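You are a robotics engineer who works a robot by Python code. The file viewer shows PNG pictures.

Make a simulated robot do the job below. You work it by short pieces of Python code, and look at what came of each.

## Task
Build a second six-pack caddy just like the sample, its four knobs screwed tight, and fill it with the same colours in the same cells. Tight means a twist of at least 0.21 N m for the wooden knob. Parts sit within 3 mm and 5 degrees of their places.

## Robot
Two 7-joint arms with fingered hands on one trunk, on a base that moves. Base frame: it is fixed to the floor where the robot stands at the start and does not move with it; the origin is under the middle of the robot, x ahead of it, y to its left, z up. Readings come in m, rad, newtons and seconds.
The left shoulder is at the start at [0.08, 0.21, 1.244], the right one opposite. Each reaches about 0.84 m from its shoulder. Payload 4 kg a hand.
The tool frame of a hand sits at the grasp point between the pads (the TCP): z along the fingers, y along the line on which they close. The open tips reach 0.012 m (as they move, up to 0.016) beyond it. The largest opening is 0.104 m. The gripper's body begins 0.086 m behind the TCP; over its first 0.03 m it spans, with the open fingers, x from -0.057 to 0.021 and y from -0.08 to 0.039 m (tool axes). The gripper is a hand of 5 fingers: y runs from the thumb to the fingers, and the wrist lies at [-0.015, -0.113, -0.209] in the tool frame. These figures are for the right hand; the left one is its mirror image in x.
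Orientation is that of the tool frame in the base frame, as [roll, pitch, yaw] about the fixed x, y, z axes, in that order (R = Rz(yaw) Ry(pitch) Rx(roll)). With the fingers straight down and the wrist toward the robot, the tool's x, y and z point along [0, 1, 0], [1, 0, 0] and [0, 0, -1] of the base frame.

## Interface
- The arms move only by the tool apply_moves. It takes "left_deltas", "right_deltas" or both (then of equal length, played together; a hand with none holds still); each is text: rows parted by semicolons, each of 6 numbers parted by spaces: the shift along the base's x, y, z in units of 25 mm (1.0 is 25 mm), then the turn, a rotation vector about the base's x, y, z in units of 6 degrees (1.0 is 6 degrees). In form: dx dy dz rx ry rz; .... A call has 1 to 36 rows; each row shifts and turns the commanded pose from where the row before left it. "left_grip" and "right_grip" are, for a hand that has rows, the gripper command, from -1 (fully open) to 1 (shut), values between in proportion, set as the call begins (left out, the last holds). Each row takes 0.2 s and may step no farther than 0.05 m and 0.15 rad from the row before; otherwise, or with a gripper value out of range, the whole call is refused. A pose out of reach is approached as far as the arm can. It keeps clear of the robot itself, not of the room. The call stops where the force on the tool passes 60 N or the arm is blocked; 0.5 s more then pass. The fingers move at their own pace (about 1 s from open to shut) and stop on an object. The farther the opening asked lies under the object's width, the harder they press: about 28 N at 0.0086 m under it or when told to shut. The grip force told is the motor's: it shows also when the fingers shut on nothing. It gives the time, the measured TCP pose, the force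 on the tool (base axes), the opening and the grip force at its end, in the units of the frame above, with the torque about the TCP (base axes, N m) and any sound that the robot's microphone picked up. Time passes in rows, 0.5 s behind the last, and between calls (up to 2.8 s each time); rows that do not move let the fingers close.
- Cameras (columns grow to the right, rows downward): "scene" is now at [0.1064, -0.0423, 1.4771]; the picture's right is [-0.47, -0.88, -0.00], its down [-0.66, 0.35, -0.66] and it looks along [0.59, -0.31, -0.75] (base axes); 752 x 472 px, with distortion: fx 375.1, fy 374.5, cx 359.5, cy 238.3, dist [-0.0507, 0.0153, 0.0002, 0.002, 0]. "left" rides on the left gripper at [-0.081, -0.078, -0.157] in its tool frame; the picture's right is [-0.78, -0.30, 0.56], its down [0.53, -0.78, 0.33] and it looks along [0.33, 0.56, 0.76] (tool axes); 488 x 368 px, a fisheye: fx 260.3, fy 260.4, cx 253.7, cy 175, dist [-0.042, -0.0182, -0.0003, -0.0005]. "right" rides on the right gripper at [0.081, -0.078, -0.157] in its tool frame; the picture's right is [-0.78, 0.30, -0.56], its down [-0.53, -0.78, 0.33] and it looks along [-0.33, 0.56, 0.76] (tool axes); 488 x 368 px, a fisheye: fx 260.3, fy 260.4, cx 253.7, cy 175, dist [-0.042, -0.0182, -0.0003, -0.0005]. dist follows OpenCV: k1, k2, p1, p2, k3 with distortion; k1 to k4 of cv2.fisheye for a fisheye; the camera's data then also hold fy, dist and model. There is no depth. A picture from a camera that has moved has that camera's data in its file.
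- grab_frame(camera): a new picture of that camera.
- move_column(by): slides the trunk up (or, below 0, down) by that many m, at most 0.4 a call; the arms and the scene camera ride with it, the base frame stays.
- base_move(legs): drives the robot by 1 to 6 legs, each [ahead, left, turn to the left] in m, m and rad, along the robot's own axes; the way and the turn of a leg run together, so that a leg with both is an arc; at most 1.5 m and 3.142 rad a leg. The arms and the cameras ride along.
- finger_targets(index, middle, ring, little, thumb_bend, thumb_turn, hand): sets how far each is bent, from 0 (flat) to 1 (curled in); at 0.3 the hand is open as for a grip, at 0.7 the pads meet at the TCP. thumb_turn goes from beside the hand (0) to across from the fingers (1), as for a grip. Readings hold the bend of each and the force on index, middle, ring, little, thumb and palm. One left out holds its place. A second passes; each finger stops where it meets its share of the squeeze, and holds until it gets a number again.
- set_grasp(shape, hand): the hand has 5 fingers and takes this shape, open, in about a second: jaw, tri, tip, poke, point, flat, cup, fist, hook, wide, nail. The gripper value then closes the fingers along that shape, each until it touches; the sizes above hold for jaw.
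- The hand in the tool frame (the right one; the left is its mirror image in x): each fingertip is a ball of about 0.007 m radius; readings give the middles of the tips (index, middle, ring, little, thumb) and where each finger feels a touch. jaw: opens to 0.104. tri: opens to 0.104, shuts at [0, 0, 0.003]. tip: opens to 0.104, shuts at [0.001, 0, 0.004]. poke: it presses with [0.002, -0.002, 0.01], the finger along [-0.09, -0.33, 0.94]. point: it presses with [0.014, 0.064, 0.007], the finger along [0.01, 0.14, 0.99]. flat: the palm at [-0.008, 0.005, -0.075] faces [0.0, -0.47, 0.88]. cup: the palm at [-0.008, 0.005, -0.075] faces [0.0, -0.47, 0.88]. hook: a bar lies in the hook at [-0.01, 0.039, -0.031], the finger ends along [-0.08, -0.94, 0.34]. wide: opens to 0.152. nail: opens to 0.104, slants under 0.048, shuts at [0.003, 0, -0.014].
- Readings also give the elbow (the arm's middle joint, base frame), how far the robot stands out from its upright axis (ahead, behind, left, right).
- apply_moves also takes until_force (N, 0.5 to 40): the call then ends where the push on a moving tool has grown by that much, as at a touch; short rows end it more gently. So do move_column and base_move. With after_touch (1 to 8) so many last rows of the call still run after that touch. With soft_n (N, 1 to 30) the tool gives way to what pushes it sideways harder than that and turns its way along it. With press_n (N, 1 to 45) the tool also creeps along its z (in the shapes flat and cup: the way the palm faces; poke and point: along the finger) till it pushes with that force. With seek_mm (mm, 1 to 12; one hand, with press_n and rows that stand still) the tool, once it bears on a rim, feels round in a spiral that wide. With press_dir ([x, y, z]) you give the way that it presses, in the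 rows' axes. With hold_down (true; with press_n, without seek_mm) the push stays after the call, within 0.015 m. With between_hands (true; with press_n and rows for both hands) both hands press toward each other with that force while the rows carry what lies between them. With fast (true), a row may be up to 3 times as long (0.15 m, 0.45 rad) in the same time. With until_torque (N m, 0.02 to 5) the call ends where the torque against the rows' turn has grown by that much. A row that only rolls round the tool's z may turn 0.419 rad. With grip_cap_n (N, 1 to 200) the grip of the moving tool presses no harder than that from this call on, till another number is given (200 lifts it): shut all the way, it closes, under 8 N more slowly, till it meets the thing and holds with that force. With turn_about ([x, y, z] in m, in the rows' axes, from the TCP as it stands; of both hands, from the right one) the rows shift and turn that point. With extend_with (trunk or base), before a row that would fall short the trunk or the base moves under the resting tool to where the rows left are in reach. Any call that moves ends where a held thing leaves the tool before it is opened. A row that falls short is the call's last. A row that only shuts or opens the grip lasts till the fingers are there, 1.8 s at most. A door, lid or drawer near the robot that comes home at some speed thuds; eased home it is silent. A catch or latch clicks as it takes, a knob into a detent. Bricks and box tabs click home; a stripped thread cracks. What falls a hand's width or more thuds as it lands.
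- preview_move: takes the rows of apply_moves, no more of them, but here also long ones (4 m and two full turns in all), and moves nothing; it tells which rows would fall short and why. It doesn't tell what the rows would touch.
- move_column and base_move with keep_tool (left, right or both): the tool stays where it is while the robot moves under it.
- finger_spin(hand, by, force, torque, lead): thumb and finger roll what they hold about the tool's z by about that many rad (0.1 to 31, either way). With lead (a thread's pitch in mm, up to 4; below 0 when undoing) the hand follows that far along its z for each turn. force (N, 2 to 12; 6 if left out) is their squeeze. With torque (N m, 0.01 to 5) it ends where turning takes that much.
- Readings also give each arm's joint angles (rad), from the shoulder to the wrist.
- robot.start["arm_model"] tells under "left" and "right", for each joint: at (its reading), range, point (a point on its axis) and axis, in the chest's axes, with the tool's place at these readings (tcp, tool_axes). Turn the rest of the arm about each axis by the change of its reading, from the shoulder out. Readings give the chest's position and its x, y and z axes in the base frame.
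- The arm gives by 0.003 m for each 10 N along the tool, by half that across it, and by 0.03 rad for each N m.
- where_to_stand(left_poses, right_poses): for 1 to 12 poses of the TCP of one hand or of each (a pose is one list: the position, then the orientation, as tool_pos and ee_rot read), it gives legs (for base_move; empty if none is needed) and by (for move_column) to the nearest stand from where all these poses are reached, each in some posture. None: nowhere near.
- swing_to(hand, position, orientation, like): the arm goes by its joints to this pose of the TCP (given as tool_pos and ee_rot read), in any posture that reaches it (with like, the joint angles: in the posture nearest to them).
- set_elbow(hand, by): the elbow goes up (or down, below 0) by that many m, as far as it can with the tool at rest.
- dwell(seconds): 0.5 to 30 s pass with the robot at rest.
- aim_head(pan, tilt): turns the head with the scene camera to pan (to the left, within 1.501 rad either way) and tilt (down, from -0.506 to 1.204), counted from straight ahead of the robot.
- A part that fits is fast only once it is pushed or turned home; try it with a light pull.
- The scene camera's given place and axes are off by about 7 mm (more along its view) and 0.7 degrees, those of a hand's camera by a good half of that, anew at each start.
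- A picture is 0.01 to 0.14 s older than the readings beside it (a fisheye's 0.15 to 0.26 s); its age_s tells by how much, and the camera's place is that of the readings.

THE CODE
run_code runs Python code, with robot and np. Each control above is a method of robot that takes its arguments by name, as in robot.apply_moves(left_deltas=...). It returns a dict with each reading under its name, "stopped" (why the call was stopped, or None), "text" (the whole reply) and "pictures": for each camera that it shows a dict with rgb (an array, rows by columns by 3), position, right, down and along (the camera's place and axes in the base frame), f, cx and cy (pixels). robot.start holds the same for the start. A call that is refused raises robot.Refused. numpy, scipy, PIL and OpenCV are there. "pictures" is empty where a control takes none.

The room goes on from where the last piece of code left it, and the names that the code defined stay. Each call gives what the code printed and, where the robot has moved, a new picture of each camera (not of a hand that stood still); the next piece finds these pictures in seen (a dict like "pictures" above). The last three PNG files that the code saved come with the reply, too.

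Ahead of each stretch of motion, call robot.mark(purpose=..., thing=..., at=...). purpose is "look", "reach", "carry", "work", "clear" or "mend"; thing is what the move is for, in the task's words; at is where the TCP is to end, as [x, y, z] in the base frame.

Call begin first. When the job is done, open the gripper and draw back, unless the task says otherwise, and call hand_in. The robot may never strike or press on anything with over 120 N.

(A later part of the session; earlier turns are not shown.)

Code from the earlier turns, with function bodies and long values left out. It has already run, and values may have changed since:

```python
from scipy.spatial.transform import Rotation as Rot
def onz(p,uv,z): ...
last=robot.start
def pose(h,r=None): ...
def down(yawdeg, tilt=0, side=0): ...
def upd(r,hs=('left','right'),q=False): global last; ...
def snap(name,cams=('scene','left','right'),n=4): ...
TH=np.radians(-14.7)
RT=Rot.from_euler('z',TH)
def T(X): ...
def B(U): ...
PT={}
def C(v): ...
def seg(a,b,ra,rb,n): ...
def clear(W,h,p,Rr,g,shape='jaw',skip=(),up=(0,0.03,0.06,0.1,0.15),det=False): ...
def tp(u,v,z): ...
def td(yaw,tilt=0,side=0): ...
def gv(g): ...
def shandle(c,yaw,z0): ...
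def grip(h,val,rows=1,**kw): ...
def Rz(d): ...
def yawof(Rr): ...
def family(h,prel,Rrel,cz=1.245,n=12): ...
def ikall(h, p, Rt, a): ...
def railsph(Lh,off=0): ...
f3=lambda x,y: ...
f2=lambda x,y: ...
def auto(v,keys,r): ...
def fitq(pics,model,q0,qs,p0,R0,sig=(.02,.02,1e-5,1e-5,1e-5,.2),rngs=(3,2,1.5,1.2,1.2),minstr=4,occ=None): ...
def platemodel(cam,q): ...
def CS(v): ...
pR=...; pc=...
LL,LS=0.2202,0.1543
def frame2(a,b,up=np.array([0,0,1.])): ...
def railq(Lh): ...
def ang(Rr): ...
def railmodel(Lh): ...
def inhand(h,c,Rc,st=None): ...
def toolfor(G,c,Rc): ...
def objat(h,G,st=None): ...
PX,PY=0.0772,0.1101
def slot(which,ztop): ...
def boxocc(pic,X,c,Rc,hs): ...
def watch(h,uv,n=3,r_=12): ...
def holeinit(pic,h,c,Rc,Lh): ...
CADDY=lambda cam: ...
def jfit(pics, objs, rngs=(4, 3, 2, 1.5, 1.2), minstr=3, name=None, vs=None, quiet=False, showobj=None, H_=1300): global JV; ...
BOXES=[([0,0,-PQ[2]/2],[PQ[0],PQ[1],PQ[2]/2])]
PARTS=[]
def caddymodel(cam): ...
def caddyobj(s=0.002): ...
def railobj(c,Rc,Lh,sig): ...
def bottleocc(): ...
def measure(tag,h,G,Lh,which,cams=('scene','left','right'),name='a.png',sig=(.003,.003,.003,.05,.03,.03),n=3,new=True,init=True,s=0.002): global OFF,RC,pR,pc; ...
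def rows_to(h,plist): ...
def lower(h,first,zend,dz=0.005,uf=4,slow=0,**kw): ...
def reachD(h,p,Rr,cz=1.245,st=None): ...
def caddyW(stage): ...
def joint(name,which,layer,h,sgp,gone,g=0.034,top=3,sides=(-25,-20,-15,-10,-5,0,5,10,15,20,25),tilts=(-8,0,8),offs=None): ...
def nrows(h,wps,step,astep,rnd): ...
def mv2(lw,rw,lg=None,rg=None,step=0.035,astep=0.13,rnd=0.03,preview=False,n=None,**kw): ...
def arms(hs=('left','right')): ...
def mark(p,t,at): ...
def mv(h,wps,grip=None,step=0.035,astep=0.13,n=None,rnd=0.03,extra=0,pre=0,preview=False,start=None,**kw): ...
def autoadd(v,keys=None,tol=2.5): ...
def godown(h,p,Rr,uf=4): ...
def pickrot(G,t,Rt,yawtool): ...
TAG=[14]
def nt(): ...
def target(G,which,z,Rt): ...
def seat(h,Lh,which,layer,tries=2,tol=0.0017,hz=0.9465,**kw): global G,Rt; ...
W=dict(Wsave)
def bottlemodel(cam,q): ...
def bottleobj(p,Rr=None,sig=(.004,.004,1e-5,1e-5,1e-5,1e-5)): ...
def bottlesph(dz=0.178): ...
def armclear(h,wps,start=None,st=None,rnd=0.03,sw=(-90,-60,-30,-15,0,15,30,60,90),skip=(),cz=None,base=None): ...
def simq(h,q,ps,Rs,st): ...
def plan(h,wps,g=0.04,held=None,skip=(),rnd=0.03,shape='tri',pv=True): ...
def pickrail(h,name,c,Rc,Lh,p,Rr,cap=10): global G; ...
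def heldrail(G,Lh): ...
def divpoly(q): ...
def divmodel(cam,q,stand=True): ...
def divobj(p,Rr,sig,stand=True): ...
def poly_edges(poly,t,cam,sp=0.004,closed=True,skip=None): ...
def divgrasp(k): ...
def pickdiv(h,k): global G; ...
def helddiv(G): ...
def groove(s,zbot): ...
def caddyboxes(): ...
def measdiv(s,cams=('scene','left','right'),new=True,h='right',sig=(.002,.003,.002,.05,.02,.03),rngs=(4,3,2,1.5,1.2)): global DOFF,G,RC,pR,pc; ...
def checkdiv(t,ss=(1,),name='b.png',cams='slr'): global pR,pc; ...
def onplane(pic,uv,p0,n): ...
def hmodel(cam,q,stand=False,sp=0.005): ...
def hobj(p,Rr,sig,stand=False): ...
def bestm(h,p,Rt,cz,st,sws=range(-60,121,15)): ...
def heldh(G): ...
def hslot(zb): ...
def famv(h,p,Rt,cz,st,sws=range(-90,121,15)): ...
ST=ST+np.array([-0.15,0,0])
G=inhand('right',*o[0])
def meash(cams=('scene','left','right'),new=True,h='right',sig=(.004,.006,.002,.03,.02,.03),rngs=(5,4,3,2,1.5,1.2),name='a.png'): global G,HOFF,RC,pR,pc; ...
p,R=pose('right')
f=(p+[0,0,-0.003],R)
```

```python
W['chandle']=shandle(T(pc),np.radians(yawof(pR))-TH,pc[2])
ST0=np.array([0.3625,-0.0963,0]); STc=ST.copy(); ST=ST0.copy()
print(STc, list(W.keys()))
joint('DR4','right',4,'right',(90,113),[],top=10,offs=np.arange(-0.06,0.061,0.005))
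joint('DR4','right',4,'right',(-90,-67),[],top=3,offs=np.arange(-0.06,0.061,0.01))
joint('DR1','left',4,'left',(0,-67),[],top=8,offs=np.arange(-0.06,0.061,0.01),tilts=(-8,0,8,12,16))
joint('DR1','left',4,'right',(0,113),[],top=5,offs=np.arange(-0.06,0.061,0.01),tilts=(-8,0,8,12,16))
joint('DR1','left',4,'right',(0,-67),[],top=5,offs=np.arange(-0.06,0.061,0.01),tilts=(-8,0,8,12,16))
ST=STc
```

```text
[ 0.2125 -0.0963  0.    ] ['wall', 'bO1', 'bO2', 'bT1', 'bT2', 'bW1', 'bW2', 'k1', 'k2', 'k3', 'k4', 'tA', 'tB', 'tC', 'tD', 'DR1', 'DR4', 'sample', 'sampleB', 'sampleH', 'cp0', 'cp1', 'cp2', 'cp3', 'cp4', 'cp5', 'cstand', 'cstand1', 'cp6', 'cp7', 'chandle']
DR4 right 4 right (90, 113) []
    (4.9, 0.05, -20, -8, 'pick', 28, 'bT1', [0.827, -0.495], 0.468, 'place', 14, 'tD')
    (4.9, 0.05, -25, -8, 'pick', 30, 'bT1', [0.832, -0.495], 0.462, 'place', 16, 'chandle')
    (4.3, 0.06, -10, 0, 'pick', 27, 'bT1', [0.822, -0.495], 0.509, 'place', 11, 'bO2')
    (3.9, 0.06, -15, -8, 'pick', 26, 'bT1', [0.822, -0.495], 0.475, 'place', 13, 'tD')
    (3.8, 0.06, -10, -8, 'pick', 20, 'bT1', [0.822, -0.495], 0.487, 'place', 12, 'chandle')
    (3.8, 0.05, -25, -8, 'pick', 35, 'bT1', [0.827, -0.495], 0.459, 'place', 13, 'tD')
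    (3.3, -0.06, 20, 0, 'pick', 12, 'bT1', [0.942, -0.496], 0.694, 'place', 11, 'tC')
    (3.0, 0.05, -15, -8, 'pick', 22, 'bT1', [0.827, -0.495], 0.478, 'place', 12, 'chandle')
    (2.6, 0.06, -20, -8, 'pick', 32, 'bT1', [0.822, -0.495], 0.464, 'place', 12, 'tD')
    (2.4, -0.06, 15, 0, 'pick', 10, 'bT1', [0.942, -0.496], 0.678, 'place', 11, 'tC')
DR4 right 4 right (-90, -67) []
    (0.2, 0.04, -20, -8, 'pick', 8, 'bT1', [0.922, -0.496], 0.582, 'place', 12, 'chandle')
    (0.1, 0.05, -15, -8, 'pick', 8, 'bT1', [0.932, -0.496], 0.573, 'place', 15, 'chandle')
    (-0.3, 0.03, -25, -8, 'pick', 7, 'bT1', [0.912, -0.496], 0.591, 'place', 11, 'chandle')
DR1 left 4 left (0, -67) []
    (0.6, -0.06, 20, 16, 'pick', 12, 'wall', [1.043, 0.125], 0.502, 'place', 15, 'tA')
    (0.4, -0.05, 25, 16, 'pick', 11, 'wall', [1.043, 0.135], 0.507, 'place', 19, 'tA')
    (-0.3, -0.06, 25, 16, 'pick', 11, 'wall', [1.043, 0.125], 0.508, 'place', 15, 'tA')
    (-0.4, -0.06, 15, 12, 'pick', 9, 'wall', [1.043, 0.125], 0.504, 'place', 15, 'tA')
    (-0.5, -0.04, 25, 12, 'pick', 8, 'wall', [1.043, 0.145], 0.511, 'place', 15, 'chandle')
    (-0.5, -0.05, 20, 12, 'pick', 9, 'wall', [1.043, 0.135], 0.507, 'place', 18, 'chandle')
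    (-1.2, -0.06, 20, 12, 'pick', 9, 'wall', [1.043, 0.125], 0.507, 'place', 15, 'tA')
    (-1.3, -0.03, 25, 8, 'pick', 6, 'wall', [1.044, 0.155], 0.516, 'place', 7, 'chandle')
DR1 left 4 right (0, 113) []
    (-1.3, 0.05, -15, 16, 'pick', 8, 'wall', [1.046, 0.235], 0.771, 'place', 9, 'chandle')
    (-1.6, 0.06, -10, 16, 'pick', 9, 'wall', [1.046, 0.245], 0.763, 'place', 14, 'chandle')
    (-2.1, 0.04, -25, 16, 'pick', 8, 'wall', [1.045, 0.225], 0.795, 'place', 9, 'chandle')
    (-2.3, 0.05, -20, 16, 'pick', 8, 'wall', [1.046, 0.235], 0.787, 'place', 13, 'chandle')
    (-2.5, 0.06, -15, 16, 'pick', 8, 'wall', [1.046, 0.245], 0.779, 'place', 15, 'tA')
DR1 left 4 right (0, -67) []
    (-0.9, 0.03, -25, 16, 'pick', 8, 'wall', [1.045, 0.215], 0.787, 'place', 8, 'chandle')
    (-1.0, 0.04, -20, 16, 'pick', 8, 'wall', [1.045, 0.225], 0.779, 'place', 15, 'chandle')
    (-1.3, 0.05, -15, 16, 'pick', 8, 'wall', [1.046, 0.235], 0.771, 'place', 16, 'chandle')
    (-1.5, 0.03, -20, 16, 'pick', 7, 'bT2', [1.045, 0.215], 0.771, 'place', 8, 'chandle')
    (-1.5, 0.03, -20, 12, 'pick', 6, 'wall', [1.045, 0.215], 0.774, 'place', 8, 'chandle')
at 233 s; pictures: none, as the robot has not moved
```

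```python
def armtab(h,pT,Rd,cz,st,sws=(-30,-15,0,15,30,45,60,75,90),skip=()):
    sg=1 if h=='left' else -1; c=st+[0.002,0,cz]; o=[]
    for a in sws:
        s=ikall(h,np.array(pT)-c,Rd.as_matrix(),np.radians(a))
        if not s: return 'out of reach'
        el=c+s[0][2]; sh=c+[0.078,0.21*sg,0]; wr=pT+Rd.apply([0.015*sg,-0.113,-0.209])
        sp=np.array(seg(sh,el,0.05,0.045,7)+[np.r_[el,0.055]]+seg(el,wr,0.042,0.042,9))
        d,k=min(((f(sp[:,:3])-sp[:,3]).min(),k) for k,f in W.items() if k[0] in 'bhsctw' and k not in skip)
        o.append('%d:%d%s/%.2f'%(a,d*1000,k,s[0][0]))
    return ' '.join(o)
cT=T(pc); Mp=RT.inv()*pR
for cz in(1.25,1.30,1.35):
    print('cz',cz)
    print(' DR4 pick ',armtab('right',np.array([0.832,-0.495,0.835]),down(89.5,-6,-17),cz,ST0))
    print(' DR4 place',armtab('right',np.r_[(cT+Mp.apply([-0.05,-PY,0]))[:2],0.906],down(112.8,-6,-17),cz,ST0))
    print(' DR1 pick ',armtab('left',np.array([1.043,0.135,0.835]),down(-1.3,12,20),cz,ST0))
    print(' DR1 place',armtab('left',np.r_[(cT+Mp.apply([-0.05,PY,0]))[:2],0.906],down(-67.2,12,20),cz,ST0))
    print(' k3',armtab('right',np.array([1.029,-0.257,0.832]),down(0,0,0),cz,ST0))
    print(' k4',armtab('right',np.array([0.986,-0.427,0.832]),down(60,0,0),cz,ST0))
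```

```text
cz 1.25
 DR4 pick  -30:-28bO2/0.08 -15:-40bO2/0.11 0:-23bO1/0.18 15:-1bO1/0.27 30:21bO1/0.39 45:44bO1/0.52 60:60bO1/0.57 75:75bO1/0.55 90:86bO1/0.57
 DR4 place -30:52bO2/-0.38 -15:46bO2/-0.32 0:43bO2/-0.19 15:46bO2/-0.02 30:53bO2/0.18 45:62bO2/0.34 60:68bO2/0.25 75:72bO2/0.16 90:72bO2/0.29
 DR1 pick  -30:-40bW2/0.96 -15:-26bW2/0.96 0:-1bW2/0.96 15:7sampleB/0.96 30:-6sampleB/0.96 45:-28sampleB/0.96 60:-26sampleB/0.96 75:-30sampleH/0.96 90:-16sampleH/0.74
 DR1 place -30:175tA/0.18 -15:168sample/0.18 0:126sampleB/0.10 15:57sampleB/-0.24 30:-1sampleH/-0.32 45:-13sampleH/-0.23 60:28sampleH/-0.17 75:79bW2/-0.15 90:94chandle/-0.15
 k3 -30:-38chandle/0.89 -15:-10chandle/0.89 0:13bO2/0.89 15:-24bO2/0.89 30:-35bO2/0.89 45:-8bO2/0.89 60:15bW1/0.89 75:37bW1/0.89 90:61bW1/0.80
 k4 -30:36bT1/0.27 -15:36bW1/0.27 0:31bO1/0.27 15:27bO1/0.27 30:30bO1/0.27 45:39bO1/0.27 60:51bO1/0.27 75:57bT1/0.27 90:58bT1/0.27
cz 1.3
 DR4 pick  -30:-2bO2/0.23 -15:-15bO2/0.25 0:-5bO1/0.31 15:8bO1/0.39 30:28bO1/0.49 45:47bO1/0.61 60:63bO1/0.61 75:78bO1/0.60 90:87bO1/0.62
 DR4 place -30:64bO2/-0.19 -15:61bO2/-0.13 0:60bO2/-0.02 15:61bO2/0.13 30:64bO2/0.31 45:68bO2/0.46 60:72bO2/0.30 75:72bO2/0.14 90:72bO2/0.29
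 DR1 pick  -30:-10bW2/0.78 -15:-11bW2/0.78 0:3bW2/0.78 15:9sampleB/0.78 30:-1sampleB/0.78 45:-8sampleB/0.78 60:-6sampleB/0.78 75:1sampleB/0.78 90:0sampleH/0.74
 DR1 place -30:175tA/0.31 -15:175tA/0.35 0:140sampleB/0.10 15:76sampleH/-0.23 30:13sampleH/-0.37 45:8sampleH/-0.29 60:48sampleH/-0.24 75:103sampleH/-0.22 90:101chandle/-0.23
 k3 -30:-25chandle/0.74 -15:-1chandle/0.74 0:27chandle/0.74 15:8bO2/0.74 30:10bO2/0.74 45:25bW1/0.74 60:39bW1/0.74 75:57bW1/0.74 90:74bW1/0.74
 k4 out of reach
cz 1.35
 DR4 pick  -30:24bO1/0.38 -15:18bO1/0.40 0:18bO1/0.45 15:27bO1/0.52 30:41bO1/0.60 45:54bO1/0.70 60:67bO1/0.69 75:80bO1/0.68 90:88bO1/0.70
 DR4 place -30:70bO2/-0.02 -15:68bO2/0.04 0:67bO2/0.14 15:68bO2/0.28 30:71bO2/0.44 45:72bO2/0.51 60:72bO2/0.34 75:72bO2/0.18 90:72bO2/0.21
 DR1 pick  -30:16bW2/0.55 -15:16bW2/0.55 0:22bW2/0.55 15:18sampleB/0.55 30:11sampleB/0.55 45:9sampleB/0.55 60:11sampleB/0.55 75:17sampleB/0.55 90:22sampleH/0.55
 DR1 place -30:175tA/0.35 -15:175tA/0.38 0:155sampleH/0.10 15:91sampleH/-0.22 30:43sampleH/-0.40 45:42sampleH/-0.33 60:76sampleH/-0.29 75:125sampleH/-0.27 90:110chandle/-0.27
 k3 -30:-6chandle/0.52 -15:7chandle/0.52 0:29chandle/0.52 15:53chandle/0.52 30:54bW1/0.52 45:58bW1/0.52 60:66bW1/0.52 75:76bW1/0.52 90:88bW1/0.52
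 k4 out of reach
at 233 s; pictures: none, as the robot has not moved
```

```python
p,R=pose('right')
Rg=td(89.5,-6,-17)
wps=[(p+[0,0,0.04],R),(tp(0.655,-0.30,1.135),td(50,-3,0)),(tp(0.682,-0.495,1.12),Rg)]
plan('right',wps,0.034)
```

```text
hand clear [(10, 'chandle', 0), (95, 'bO1', 39), (114, 'bW1', 29), (115, 'bO2', 29)] of 40
arm clear [(182, 'chandle'), (194, 'bO2'), (247, 'bO1')] end q [ 0.6   0.69  0.12  1.27  0.58 -2.01 -2.12] elbow [ 0.43 -0.4   1.2 ]
14 every row is in reach
at 233 s; pictures: scene
```

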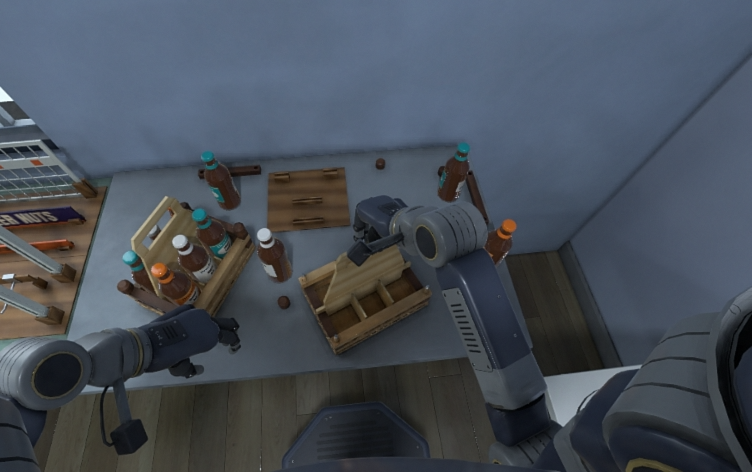

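```python
ps=C(str(TAG[0])+'s')
for uv in [(562,247),(605,355),(540,378),(638,367)]: print(uv,T(onz(ps,np.array(uv,float),0.0)).round(3),T(onz(ps,np.array(uv,float),0.5)).round(3),T(onz(ps,np.array(uv,float),0.8)).round(3))
wps=[(p+[0,0,0.04],R),(tp(0.665,-0.29,1.125),td(45,-2,2)),(tp(0.682,-0.485,1.06),td(75,-4,-10))]
plan('right',wps,0.034)
```

```text
(562, 247) [ 1.098 -1.245  0.   ] [ 0.861 -0.903  0.5  ] [ 0.719 -0.698  0.8  ]
(605, 355) [ 0.551 -1.235  0.   ] [ 0.478 -0.896  0.5  ] [ 0.435 -0.692  0.8  ]
(540, 378) [ 0.492 -0.912  0.   ] [ 0.437 -0.67   0.5  ] [ 0.404 -0.525  0.8  ]
(638, 367) [ 0.484 -1.36   0.   ] [ 0.431 -0.983  0.5  ] [ 0.4   -0.757  0.8  ]
hand clear [(10, 'chandle', 0), (37, 'bO1', 37), (71, 'bW1', 30), (81, 'bO2', 30)] of 38
arm clear [(182, 'chandle'), (193, 'bO2'), (218, 'bO1')] end q [ 0.39  0.62  0.44  1.21  0.35 -1.91 -2.02] elbow [ 0.44 -0.36  1.2 ]
13 every row is in reach
at 233 s; pictures: scene
```

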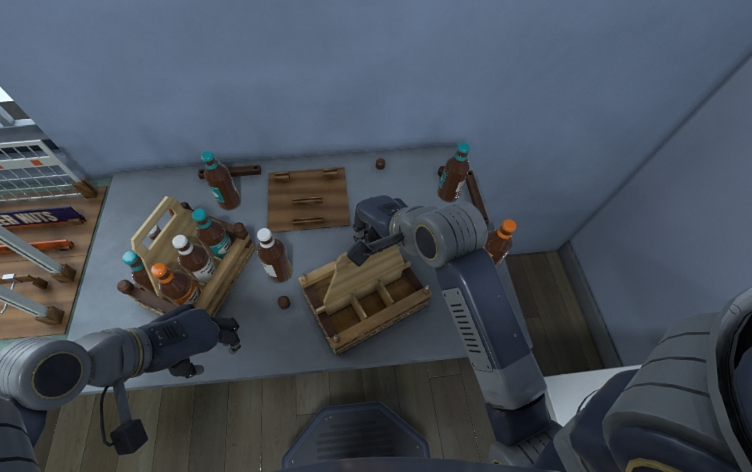

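```python
d=clear(W,'right',np.array([0.832,-0.485,0.982]),down(75,-4,-10),0.034,'tri',det=True); print(d)
pl,Rl=pose('left'); dl=clear(W,'left',T(pl)+[0.15,0,-0.078],RT.inv()*Rl,0.04,'tri',det=True); print(dl)
if d[0][0]>15 and dl[0][0]>15:
    mark('clear','handle board',p+[0,0,0.04])
    grip('right',gv(0.034))
    mark('reach','short dark rail',tp(0.832,-0.495,0.835))
    mv('right',wps)
    upd(robot.base_move(legs=[[0.15,0,0]]),('right',)); ST=ST0.copy()
    upd(robot.move_column(by=-0.078),('right','left')); arms()
    t=nt(); snap(t,n=3)
    c,Rc=frame2(PT['DR4f'],PT['DR4b'])
    o=jfit([C(t+'s'),C(t+'r'),C(t+'l')],[railobj(c,Rc,LS,[.004,.004,.0005,1e-5,1e-5,.03]),hobj(*hslot(0.8306),[.002,.002,.002,.02,.01,.02]),caddyobj()]+bottleocc(),name='a.png',showobj=[0])
    (c,Rc),(a,Ra),(pc,pR)=o[:3]; print(T(c),yawof(Rc)-np.degrees(TH),'handle',pR.inv().apply(a-pc),ang((pR*Rz(90)).inv()*Ra),pc,yawof(pR))
```

```text
[(40, 'bT1'), (91, 'bW1'), (115, 'bO1'), (132, 'DR4')]
[(57, 'bW2'), (74, 'sampleB'), (87, 'sample'), (106, 'sampleH')]
t 234.8 stopped: None
  right pos [ 0.5687 -0.3094  1.0795] rot [ 3.076 -0.169  1.632] F [-0.4, -0.8, 0.2] T [0.04, 0.01, -0.02] gap 0.0339 gf 0.0 ff [0.0, 0.1, 0.1, 0.0, 0.0, 0.1]
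t 238.1 stopped: None
  right pos [ 0.5355 -0.6444  1.0583] rot [-3.073  0.177  2.635] F [-0.4, -0.4, 0.4] T [0.0, 0.04, 0.01] gap 0.0339 gf 0.1 ff [0.0, 0.1, 0.1, 0.0, 0.1, 0.0]
t 240.1 stopped: None
  right pos [ 0.6787 -0.6809  1.058 ] rot [-3.073  0.175  2.637] F [0.1, -0.2, 0.3] T [-0.03, -0.03, -0.02] gap 0.0339 gf 0.0 ff [0.0, 0.1, 0.1, 0.0, 0.0, 0.0]
t 241.6 stopped: None
  right pos [ 0.6778 -0.6809  0.9811] rot [-3.073  0.177  2.635] F [-0.5, 0.6, -0.1] T [-0.04, -0.01, 0.02] gap 0.0339 gf 0.1 ff [0.1, 0.1, 0.0, 0.0, 0.0, 0.0]
  left pos [ 0.6129 -0.0563  0.9921] rot [-3.137  0.008  0.36 ] F [0.3, -0.8, -0.4] T [0.02, 0.01, 0.02] gap 0.0412 gf 0.0 ff [0.0, 0.0, 0.0, 0.0, 0.1, 0.0]
   left q [-0.965, -1.016, 0.822, 2.239, 1.117, -0.942, -0.771] elbow [0.275 0.316 1.225] tcp [0.607 0.101 0.992] chest 1.3701
   right q [0.393, 0.614, 0.431, 1.225, 0.363, -1.918, -2.007] elbow [ 0.586 -0.364  1.114] tcp [ 0.828 -0.487  0.981] chest 1.3701
 obj 0 dx [-0.3 -0.1 -0.3 -0.  -0.   0.2] sd [0.9 0.8 0.4 0.  0.  0.3] [('s', 122, 0.17), ('r', 122, 0.23), ('l', 40, 0.17)]
 obj 1 dx [-0.8  0.5  1.4  0.2 -0.1  0.1] sd [0.8 0.7 0.9 0.1 0.2 0.1] [('s', 200, 0.09), ('r', 15, 0.24), ('l', 81, 0.14)]
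 obj 2 dx [-0.5 -0.8  0.   0.  -0.  -0.1] sd [0.6 0.6 0.  0.  0.  0.1] [('s', 829, 0.34), ('r', 103, 0.65), ('l', 802, 0.32)]
[ 0.8808 -0.4961  0.8399] -0.22222688540169777 handle [-0.     -0.      0.0014] [ 0.21 -0.12  0.22] [ 0.5682 -0.3126  0.8306] 7.978525585015562
at 242 s; pictures: scene, right, left, a.png
```

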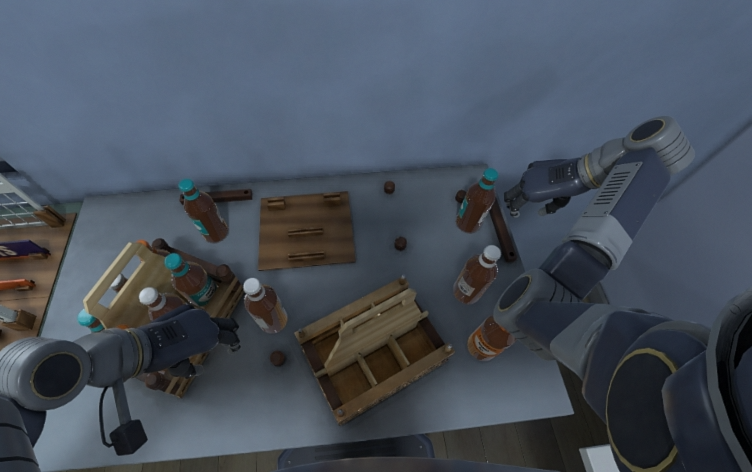

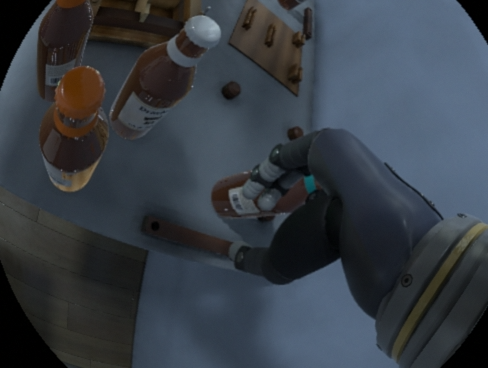

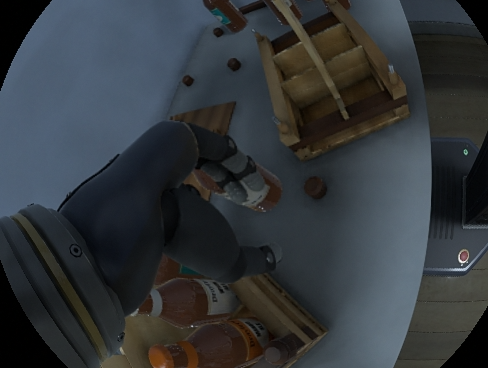

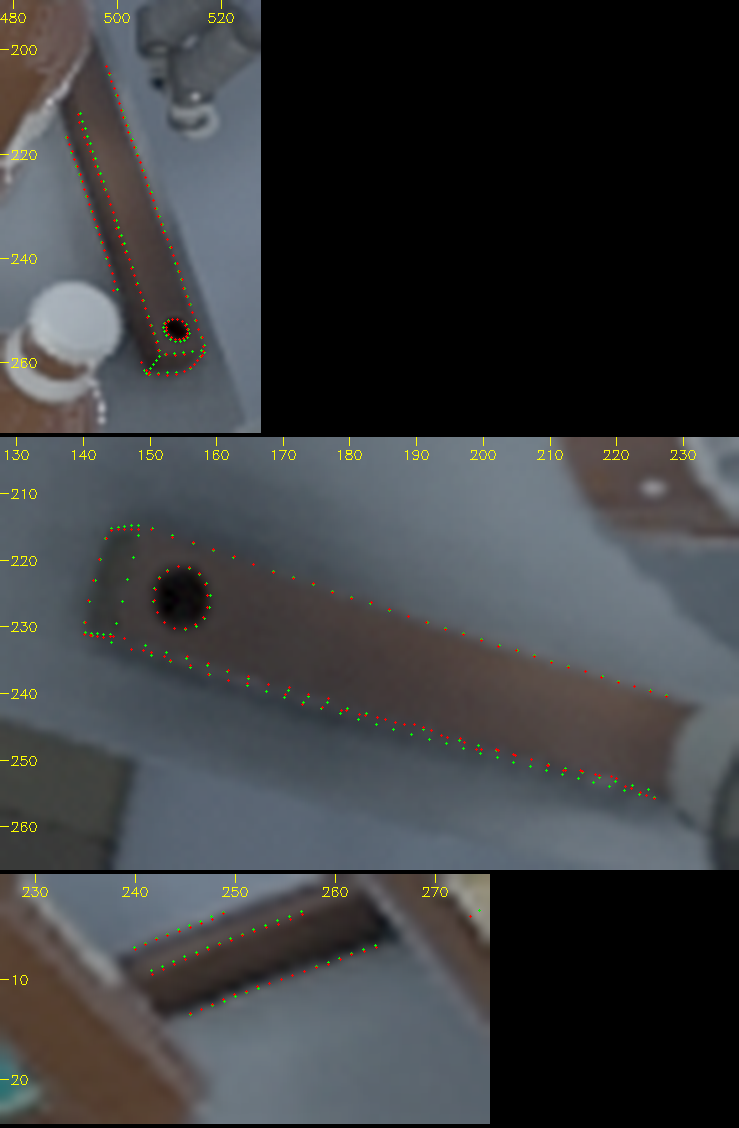

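```python
HOCC=[([0,0,0.043],[0.003,0.099,0.043]),([0,0,0.10],[0.003,0.092,0.016]),([0,0,0.13],[0.003,0.083,0.016]),([0,0,0.17],[0.003,0.072,0.03]),([0,0,0.241],[0.003,0.06,0.011]),([0,0.055,0.215],[0.003,0.01,0.016]),([0,-0.055,0.215],[0.003,0.01,0.016]),([0,0,0.05],[0.003,0.12,0.01])]
def caddyobj(s=0.002): return dict(model=caddymodel,p=pc,R=pR,sig=[s,s,1e-5,1e-5,1e-5,s*8],occ=BOXES+PARTS+HOCC)
ye=yawof(Rc)-np.degrees(TH)+90
Rg=td(ye,-5,-17); pg=np.r_[c[:2],0.835]+td(ye).apply([0.048,0,0]); hov=pg+[0,0,0.042]
print(T(pg),clear(W,'right',T(pg),down(ye,-5,-17),0.036,'tri',skip=('DR4',),det=True))
wps=[(hov+[0,0,0.03],Rg),(hov,Rg)]
plan('right',wps+[(pg,Rg)],0.036,skip=('DR4',))
print(armtab('right',T(pg),down(ye,-5,-17),1.37,ST0-[0.004,0,0]))
cT=T(pc); Mp=RT.inv()*pR
print(clear(W,'right',np.r_[(cT+Mp.apply([-0.048,-PY,0]))[:2],0.9055],down(112.7,-5,-17),0.034,'tri',det=True,up=(0,0.02,0.04,0.06,0.08)))
```

```text
[ 0.8328 -0.496   0.835 ] [(23, 'bT1'), (64, 'bO1'), (69, 'bW1'), (120, 'k4')]
hand clear [(23, 'bT1', 15), (64, 'bO1', 15), (69, 'bW1', 15), (120, 'k4', 15)] of 16
arm clear [(32, 'bO1'), (55, 'bO2'), (91, 'bW1')] end q [ 0.53  0.63  0.37  0.67  0.36 -1.52 -2.55] elbow [ 0.58 -0.38  1.12]
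5 every row is in reach
-30:35bO1/0.36 -15:31bO1/0.45 0:32bO1/0.52 15:38bO1/0.57 30:49bO1/0.64 45:60bO1/0.65 60:71bO1/0.65 75:83bO1/0.65 90:90bO1/0.65
[(7, 'chandle'), (8, 'cp7'), (17, 'bO2'), (19, 'tD')]
at 242 s; pictures: scene
```

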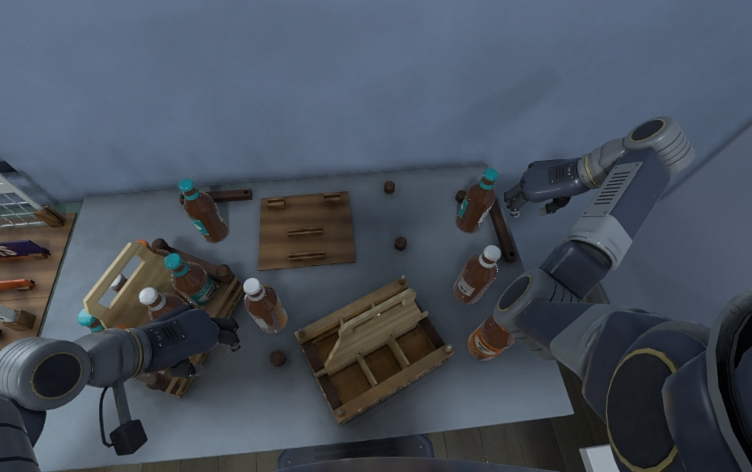

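```python
res=[]
for off in(0.046,0.048,0.05,0.052,0.054):
    for sd in(-15,-18,-21,-24):
        for tl in(-8,-5,-2):
            d=clear(W,'right',np.r_[(cT+Mp.apply([-off,-PY,0]))[:2],0.9055],down(112.7,tl,sd),0.032,'tri',det=True,up=(0,0.02,0.04,0.06))
            res.append((d[0][0],d[1][0],off,sd,tl,d))
for r_ in sorted(res,reverse=True)[:8]: print(r_)
```

```text
(10, 11, 0.046, -24, -5, [(10, 'cp7'), (11, 'bO2'), (11, 'chandle'), (18, 'tD')])
(9, 11, 0.046, -24, -8, [(9, 'cp7'), (11, 'chandle'), (17, 'bO2'), (17, 'tD')])
(9, 10, 0.046, -21, -5, [(9, 'chandle'), (10, 'cp7'), (14, 'bO2'), (19, 'tD')])
(8, 13, 0.048, -24, -8, [(8, 'cp7'), (13, 'chandle'), (16, 'tD'), (17, 'bO2')])
(8, 11, 0.048, -21, -5, [(8, 'cp7'), (11, 'chandle'), (13, 'bO2'), (17, 'tD')])
(8, 11, 0.048, -24, -5, [(8, 'cp7'), (11, 'bO2'), (13, 'chandle'), (17, 'tD')])
(8, 9, 0.046, -21, -2, [(8, 'bO2'), (9, 'chandle'), (10, 'cp7'), (19, 'tD')])
(8, 9, 0.046, -21, -8, [(8, 'chandle'), (9, 'cp7'), (18, 'tD'), (20, 'bO2')])
at 242 s; pictures: none, as the robot has not moved
```

```python
Rg=td(ye,-5,-21); pg=np.r_[c[:2],0.8357]+td(ye).apply([0.047,0,0]); hov=pg+[0,0,0.035]
mv('right',[(hov+[0,0,0.03],Rg),(hov,Rg)],grip=gv(0.036))
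ok=pickrail('right','DR4',c,Rc,LS,pg,Rg,cap=13); arms()
```

```text
t 243.6 stopped: None
  right pos [ 0.6819 -0.6909  0.8706] rot [-3.047  0.364  2.913] F [0.1, 0.5, -0.9] T [0.02, 0.02, -0.01] gap 0.0353 gf 0.1 ff [0.0, 0.0, 0.0, 0.1, 0.1, 0.0]
t 245.8 stopped: stopped in row 4 (right hand): the force on the tool changed by as much as was asked; the commanded pose now lies on the row's line, as far along as the tool got
  right pos [ 0.6806 -0.691   0.8378] rot [-3.047  0.364  2.913] F [0.2, -0.9, -0.2] T [0.02, -0.01, 0.04] gap 0.0356 gf 0.0 ff [0.0, 0.1, 0.1, 0.1, 0.0, 0.1]
TOUCH t: 245.8
left_tool_pos: [0.6134, -0.0567, 0.9916]
left_ee_rot: [-3.137, 0.008, 0.36]
left_ft_force: [-0.5, -0.3, 0.8]
left_torque: [-0.02, 0.0, -0.02]
left_finger_gap: 0.0412
left_grip_force: 0.1
left
   left q [-0.965, -1.014, 0.822, 2.238, 1.115, -0.942, -0.771] elbow [0.275 0.316 1.225] tcp [0.608 0.101 0.992] chest 1.3701
   right q [0.527, 0.576, 0.372, 0.757, 0.415, -1.532, -2.592] elbow [ 0.567 -0.378  1.109] tcp [ 0.834 -0.496  0.838] chest 1.3701
at 246 s; pictures: scene, right
```

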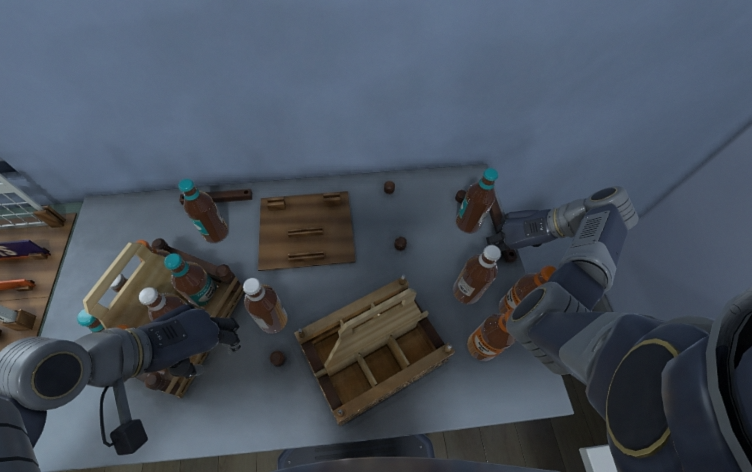

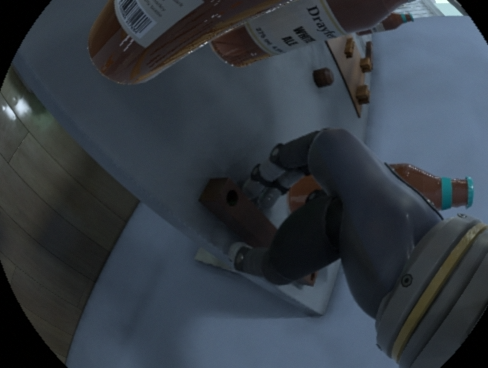

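```python
h='right'
grip(h,1.0,grip_cap_n=13); print(last[h+'_touch'])
t=nt(); snap(t,('scene',h),3)
c,Rc=jfit([C(t+'s'),C(t+'r')],[railobj(c,Rc,LS,[.003,.003,.001,.03,.01,.05])]+bottleocc(),name='a.png')[0]
G=inhand(h,c,Rc); print(G[0],ang(G[1])); W.pop('DR4',None)
p,R=pose(h)
for x in last[h+'_touch']:
    if x: print('contact in rail frame',Rc.inv().apply(p+R.apply(x)-c).round(4))
```

```text
t 247.3 stopped: None
  right pos [ 0.6786 -0.6915  0.8373] rot [-3.047  0.364  2.913] F [0.0, 0.6, 0.5] T [0.01, -0.03, 0.0] gap 0.0149 gf 13.3 ff [6.6, 5.4, 0.0, 0.1, 11.9, 0.0]
[[0.008, 0.0091, 0.0043], [-0.0093, 0.0097, 0.0038], None, None, [-0.0001, -0.011, 0.0025]]
 obj 0 dx [ 1.4 -1.4 -0.1 -1.3 -0.1  0.2] sd [1.  1.  0.8 1.1 0.3 0.2] [('s', 60, 0.18), ('r', 92, 0.2)]
[-0.0479 -0.0008  0.0157] [-176.11  -20.85  179.63]
contact in rail frame [-0.0563  0.0097 -0.0099]
contact in rail frame [-0.0403  0.0106 -0.0033]
contact in rail frame [-0.0495 -0.0101 -0.004 ]
at 247 s; pictures: scene, right, a.png
```

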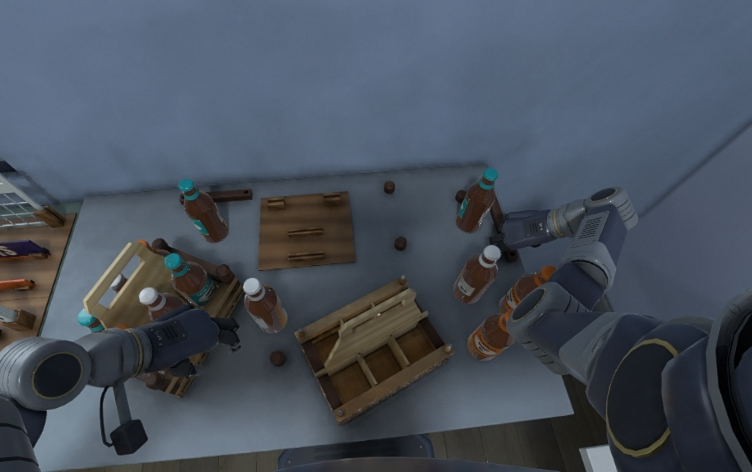

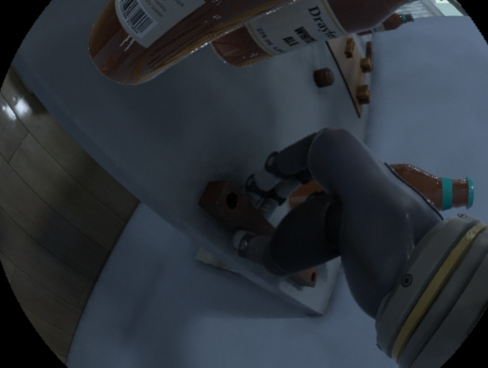

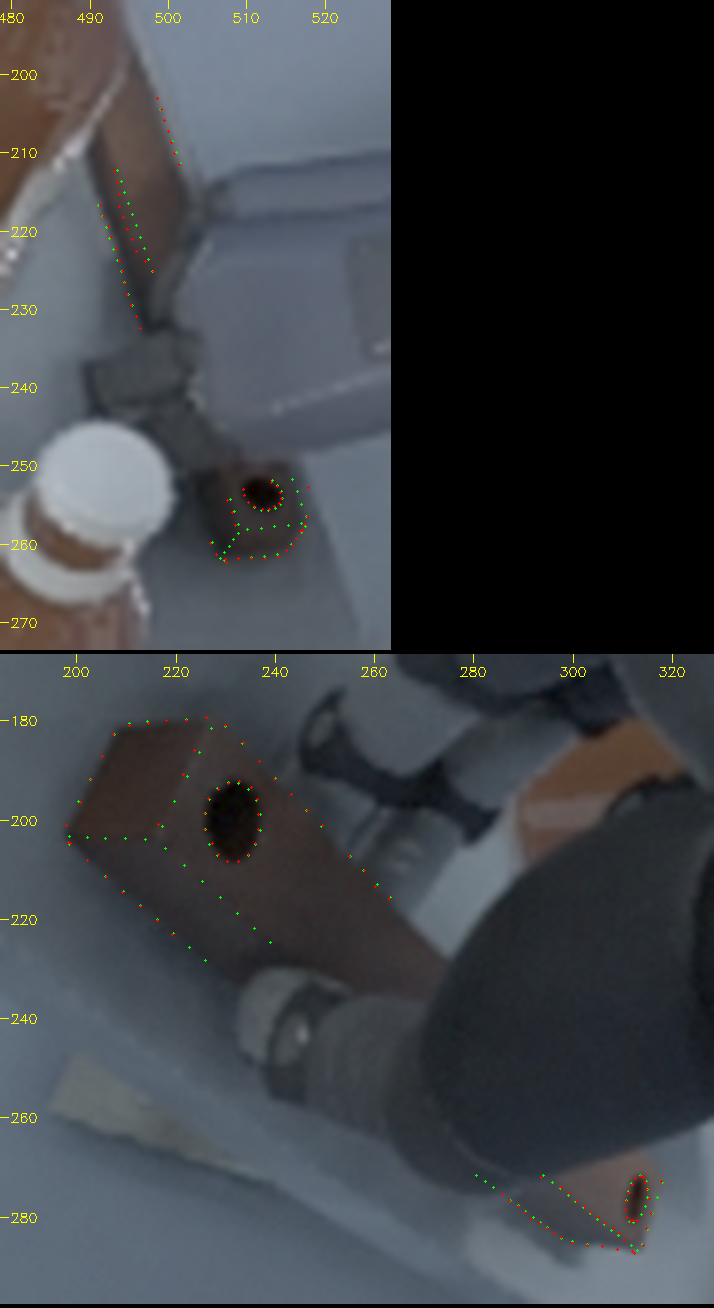

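```python
tq,Rt=slot('right',0.951)
if Rt.apply([1,0,0])@Rc.apply([1,0,0])<0: Rt=Rt*Rz(180)
f=toolfor(G,tq,Rt)
wps=[(p+[0,0,0.06],R),(p+B([-0.01,-0.005,0.215]),R),(tp(0.72,-0.39,1.062),Rz(12)*R),(f[0]+B([0.004,-0.010,0.10]),f[1]),(f[0]+[0,0,0.02],f[1]),f]
plan('right',wps,0.02,held=heldrail(G,LS),rnd=0.025)
```

```text
hand clear [(17, 'chandle', 58), (22, 'tD', 58), (28, 'bT1', 0), (40, 'bO2', 58)] of 59
held clear [(3, 'chandle', 58), (3, 'tD', 58), (4, 'tC', 58), (29, 'bT1', 28)]
arm clear [(28, 'bO1'), (52, 'bO2'), (92, 'bW1')] end q [ 1.87  0.92 -2.25  2.01  1.33 -1.08 -1.85] elbow [ 0.35 -0.54  1.2 ]
20 every row is in reach
at 247 s; pictures: scene
```

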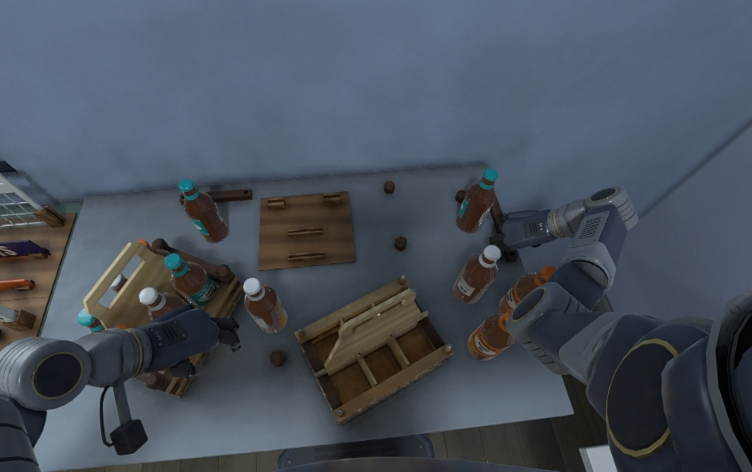

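```python
mark('carry','short dark rail',target(G,'right',0.9095,Rt)[0])
wps=wps[:-2]+[(f[0]+B([0.001,-0.003,0.03]),f[1]),(f[0]+B([0.0005,-0.001,0.004]),f[1])]
mv('right',wps,step=0.025,astep=0.08,rnd=0.025); arms()
G,Rt=measure(nt(),'right',G,LS,'right',init=False)
```

```text
t 254.0 stopped: None
  right pos [ 0.5354 -0.4296  0.9532] rot [-3.071  0.366 -2.977] F [0.1, -1.3, -0.3] T [0.01, 0.04, 0.0] gap 0.0149 gf 13.1 ff [6.8, 4.9, 0.0, 0.0, 11.8, 0.1]
   left q [-0.967, -1.012, 0.824, 2.238, 1.117, -0.944, -0.77] elbow [0.277 0.318 1.22 ] tcp [0.607 0.101 0.992] chest 1.369
   right q [1.686, 1.105, -2.286, 2.026, 1.449, -0.862, -1.791] elbow [ 0.387 -0.582  1.252] tcp [ 0.627 -0.28   0.953] chest 1.369
 obj 0 dx [-1.4  0.2 -3.8 -0.7  3.4  1. ] sd [0.7 0.6 0.4 1.1 0.2 0.2] [('s', 58, 0.23), ('l', 73, 0.23), ('r', 80, 0.2)]
 obj 1 dx [0.7 0.4 0.  0.  0.  0.1] sd [0.6 0.6 0.  0.  0.  0.1] [('s', 810, 0.33), ('l', 802, 0.33), ('r', 635, 0.38)]
rail [ 0.584  -0.4233  0.952 ] [-0.7   3.31  9.35] plate [ 0.5688 -0.3121  0.8306] 8.08
 hole bottom vs post (along,across,z) [-1.9 -0.7] 0.9276
 hole bottom vs post (along,across,z) [-1.6 -4.1] 0.9365
at 254 s; pictures: scene, right, a.png
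```

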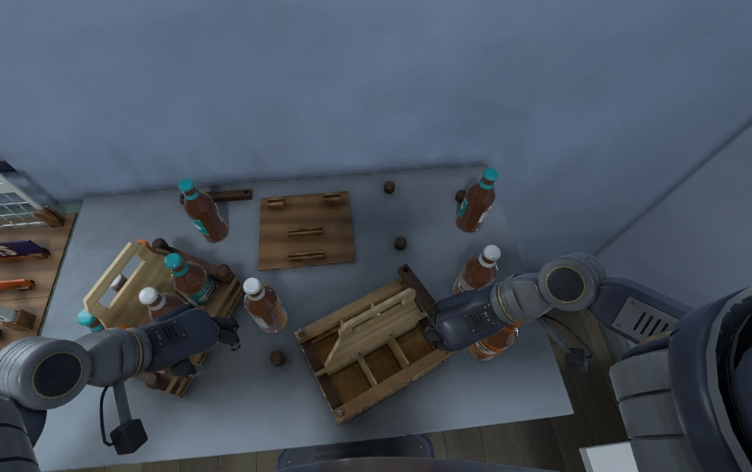

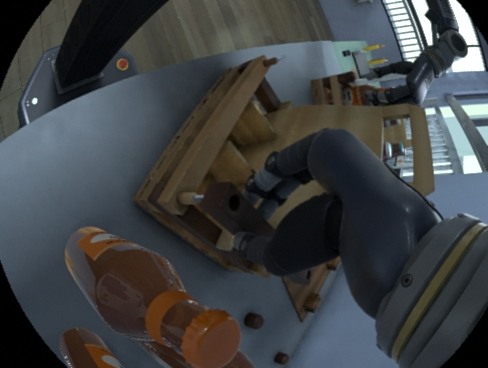

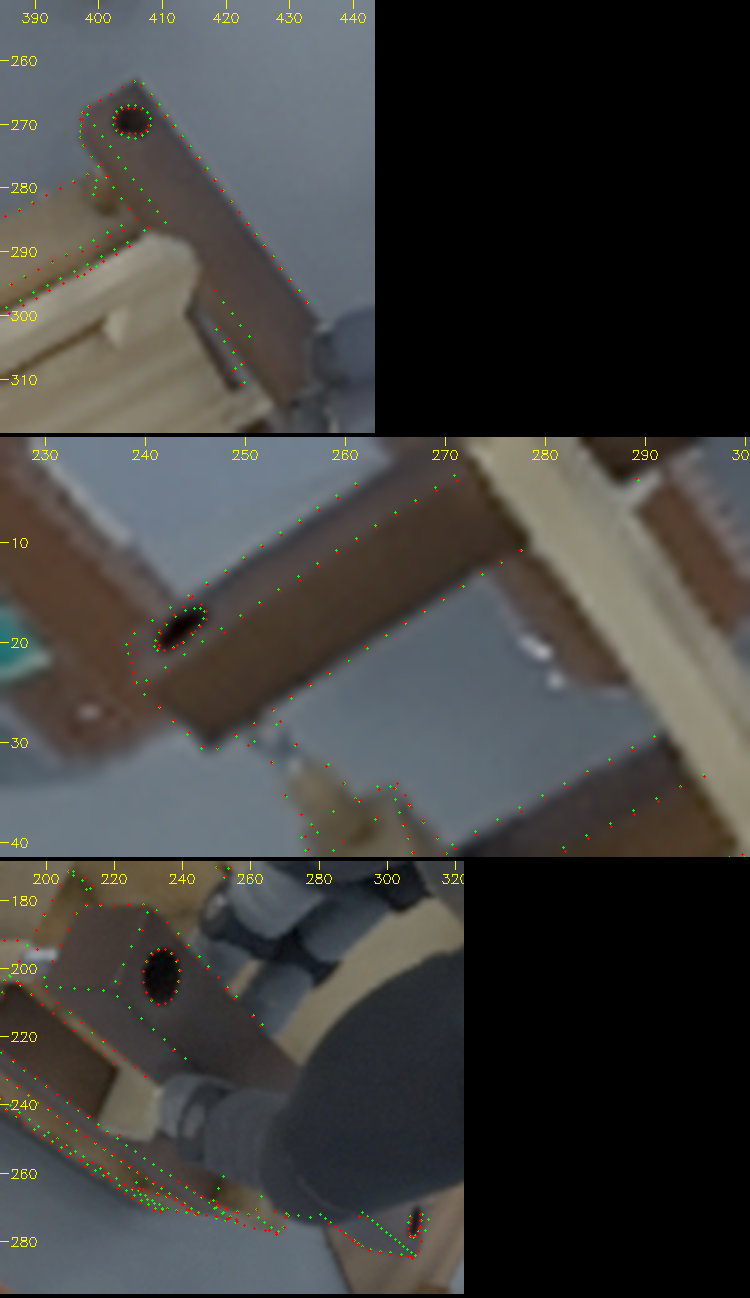

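```python
fq=target(G,'right',0.9095,Rt); print(clear(W,'right',T(fq[0]),RT.inv()*fq[1],0.03,'tri',det=True,up=(0,0.02,0.04)))
r=seat('right',LS,'right',4,hz=0.948)
```

```text
[(10, 'bO2'), (10, 'cp7'), (13, 'chandle'), (15, 'tD')]
t 254.7 stopped: None
  right pos [ 0.5334 -0.4248  0.9456] rot [-3.09   0.418 -3.008] F [-0.3, 0.9, -0.5] T [0.0, 0.06, -0.03] gap 0.0149 gf 13.6 ff [6.8, 5.0, 0.0, 0.0, 11.8, 0.0]
 obj 0 dx [ 1.1 -0.6  0.9 -0.2 -0.  -0. ] sd [0.7 0.6 0.4 1.1 0.2 0.2] [('s', 59, 0.18), ('l', 78, 0.28), ('r', 84, 0.25)]
 obj 1 dx [-0.5 -0.1  0.   0.  -0.  -0.1] sd [0.6 0.6 0.  0.  0.  0.1] [('s', 776, 0.35), ('l', 793, 0.32), ('r', 645, 0.38)]
rail [ 0.5833 -0.4201  0.9478] [0.11 0.3  8.  ] plate [ 0.5683 -0.3122  0.8306] 8.02
 hole bottom vs post (along,across,z) [-0.3  1.1] 0.9274
 hole bottom vs post (along,across,z) [-0.3  1.2] 0.9282
t 257.6 stopped: stopped in row 11 (right hand): the force on the tool changed by as much as was asked; the commanded pose now lies on the row's line, as far along as the tool got
  right pos [ 0.5339 -0.4246  0.909 ] rot [-3.085  0.423 -3.006] F [-0.5, 0.1, 0.5] T [-0.01, 0.0, 0.01] gap 0.0141 gf 12.8 ff [7.1, 5.2, 0.0, 0.1, 12.5, 0.0]
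rail top [ 0.5838 -0.4199  0.9115] want 0.9095
at 258 s; pictures: scene, right, a.png
```

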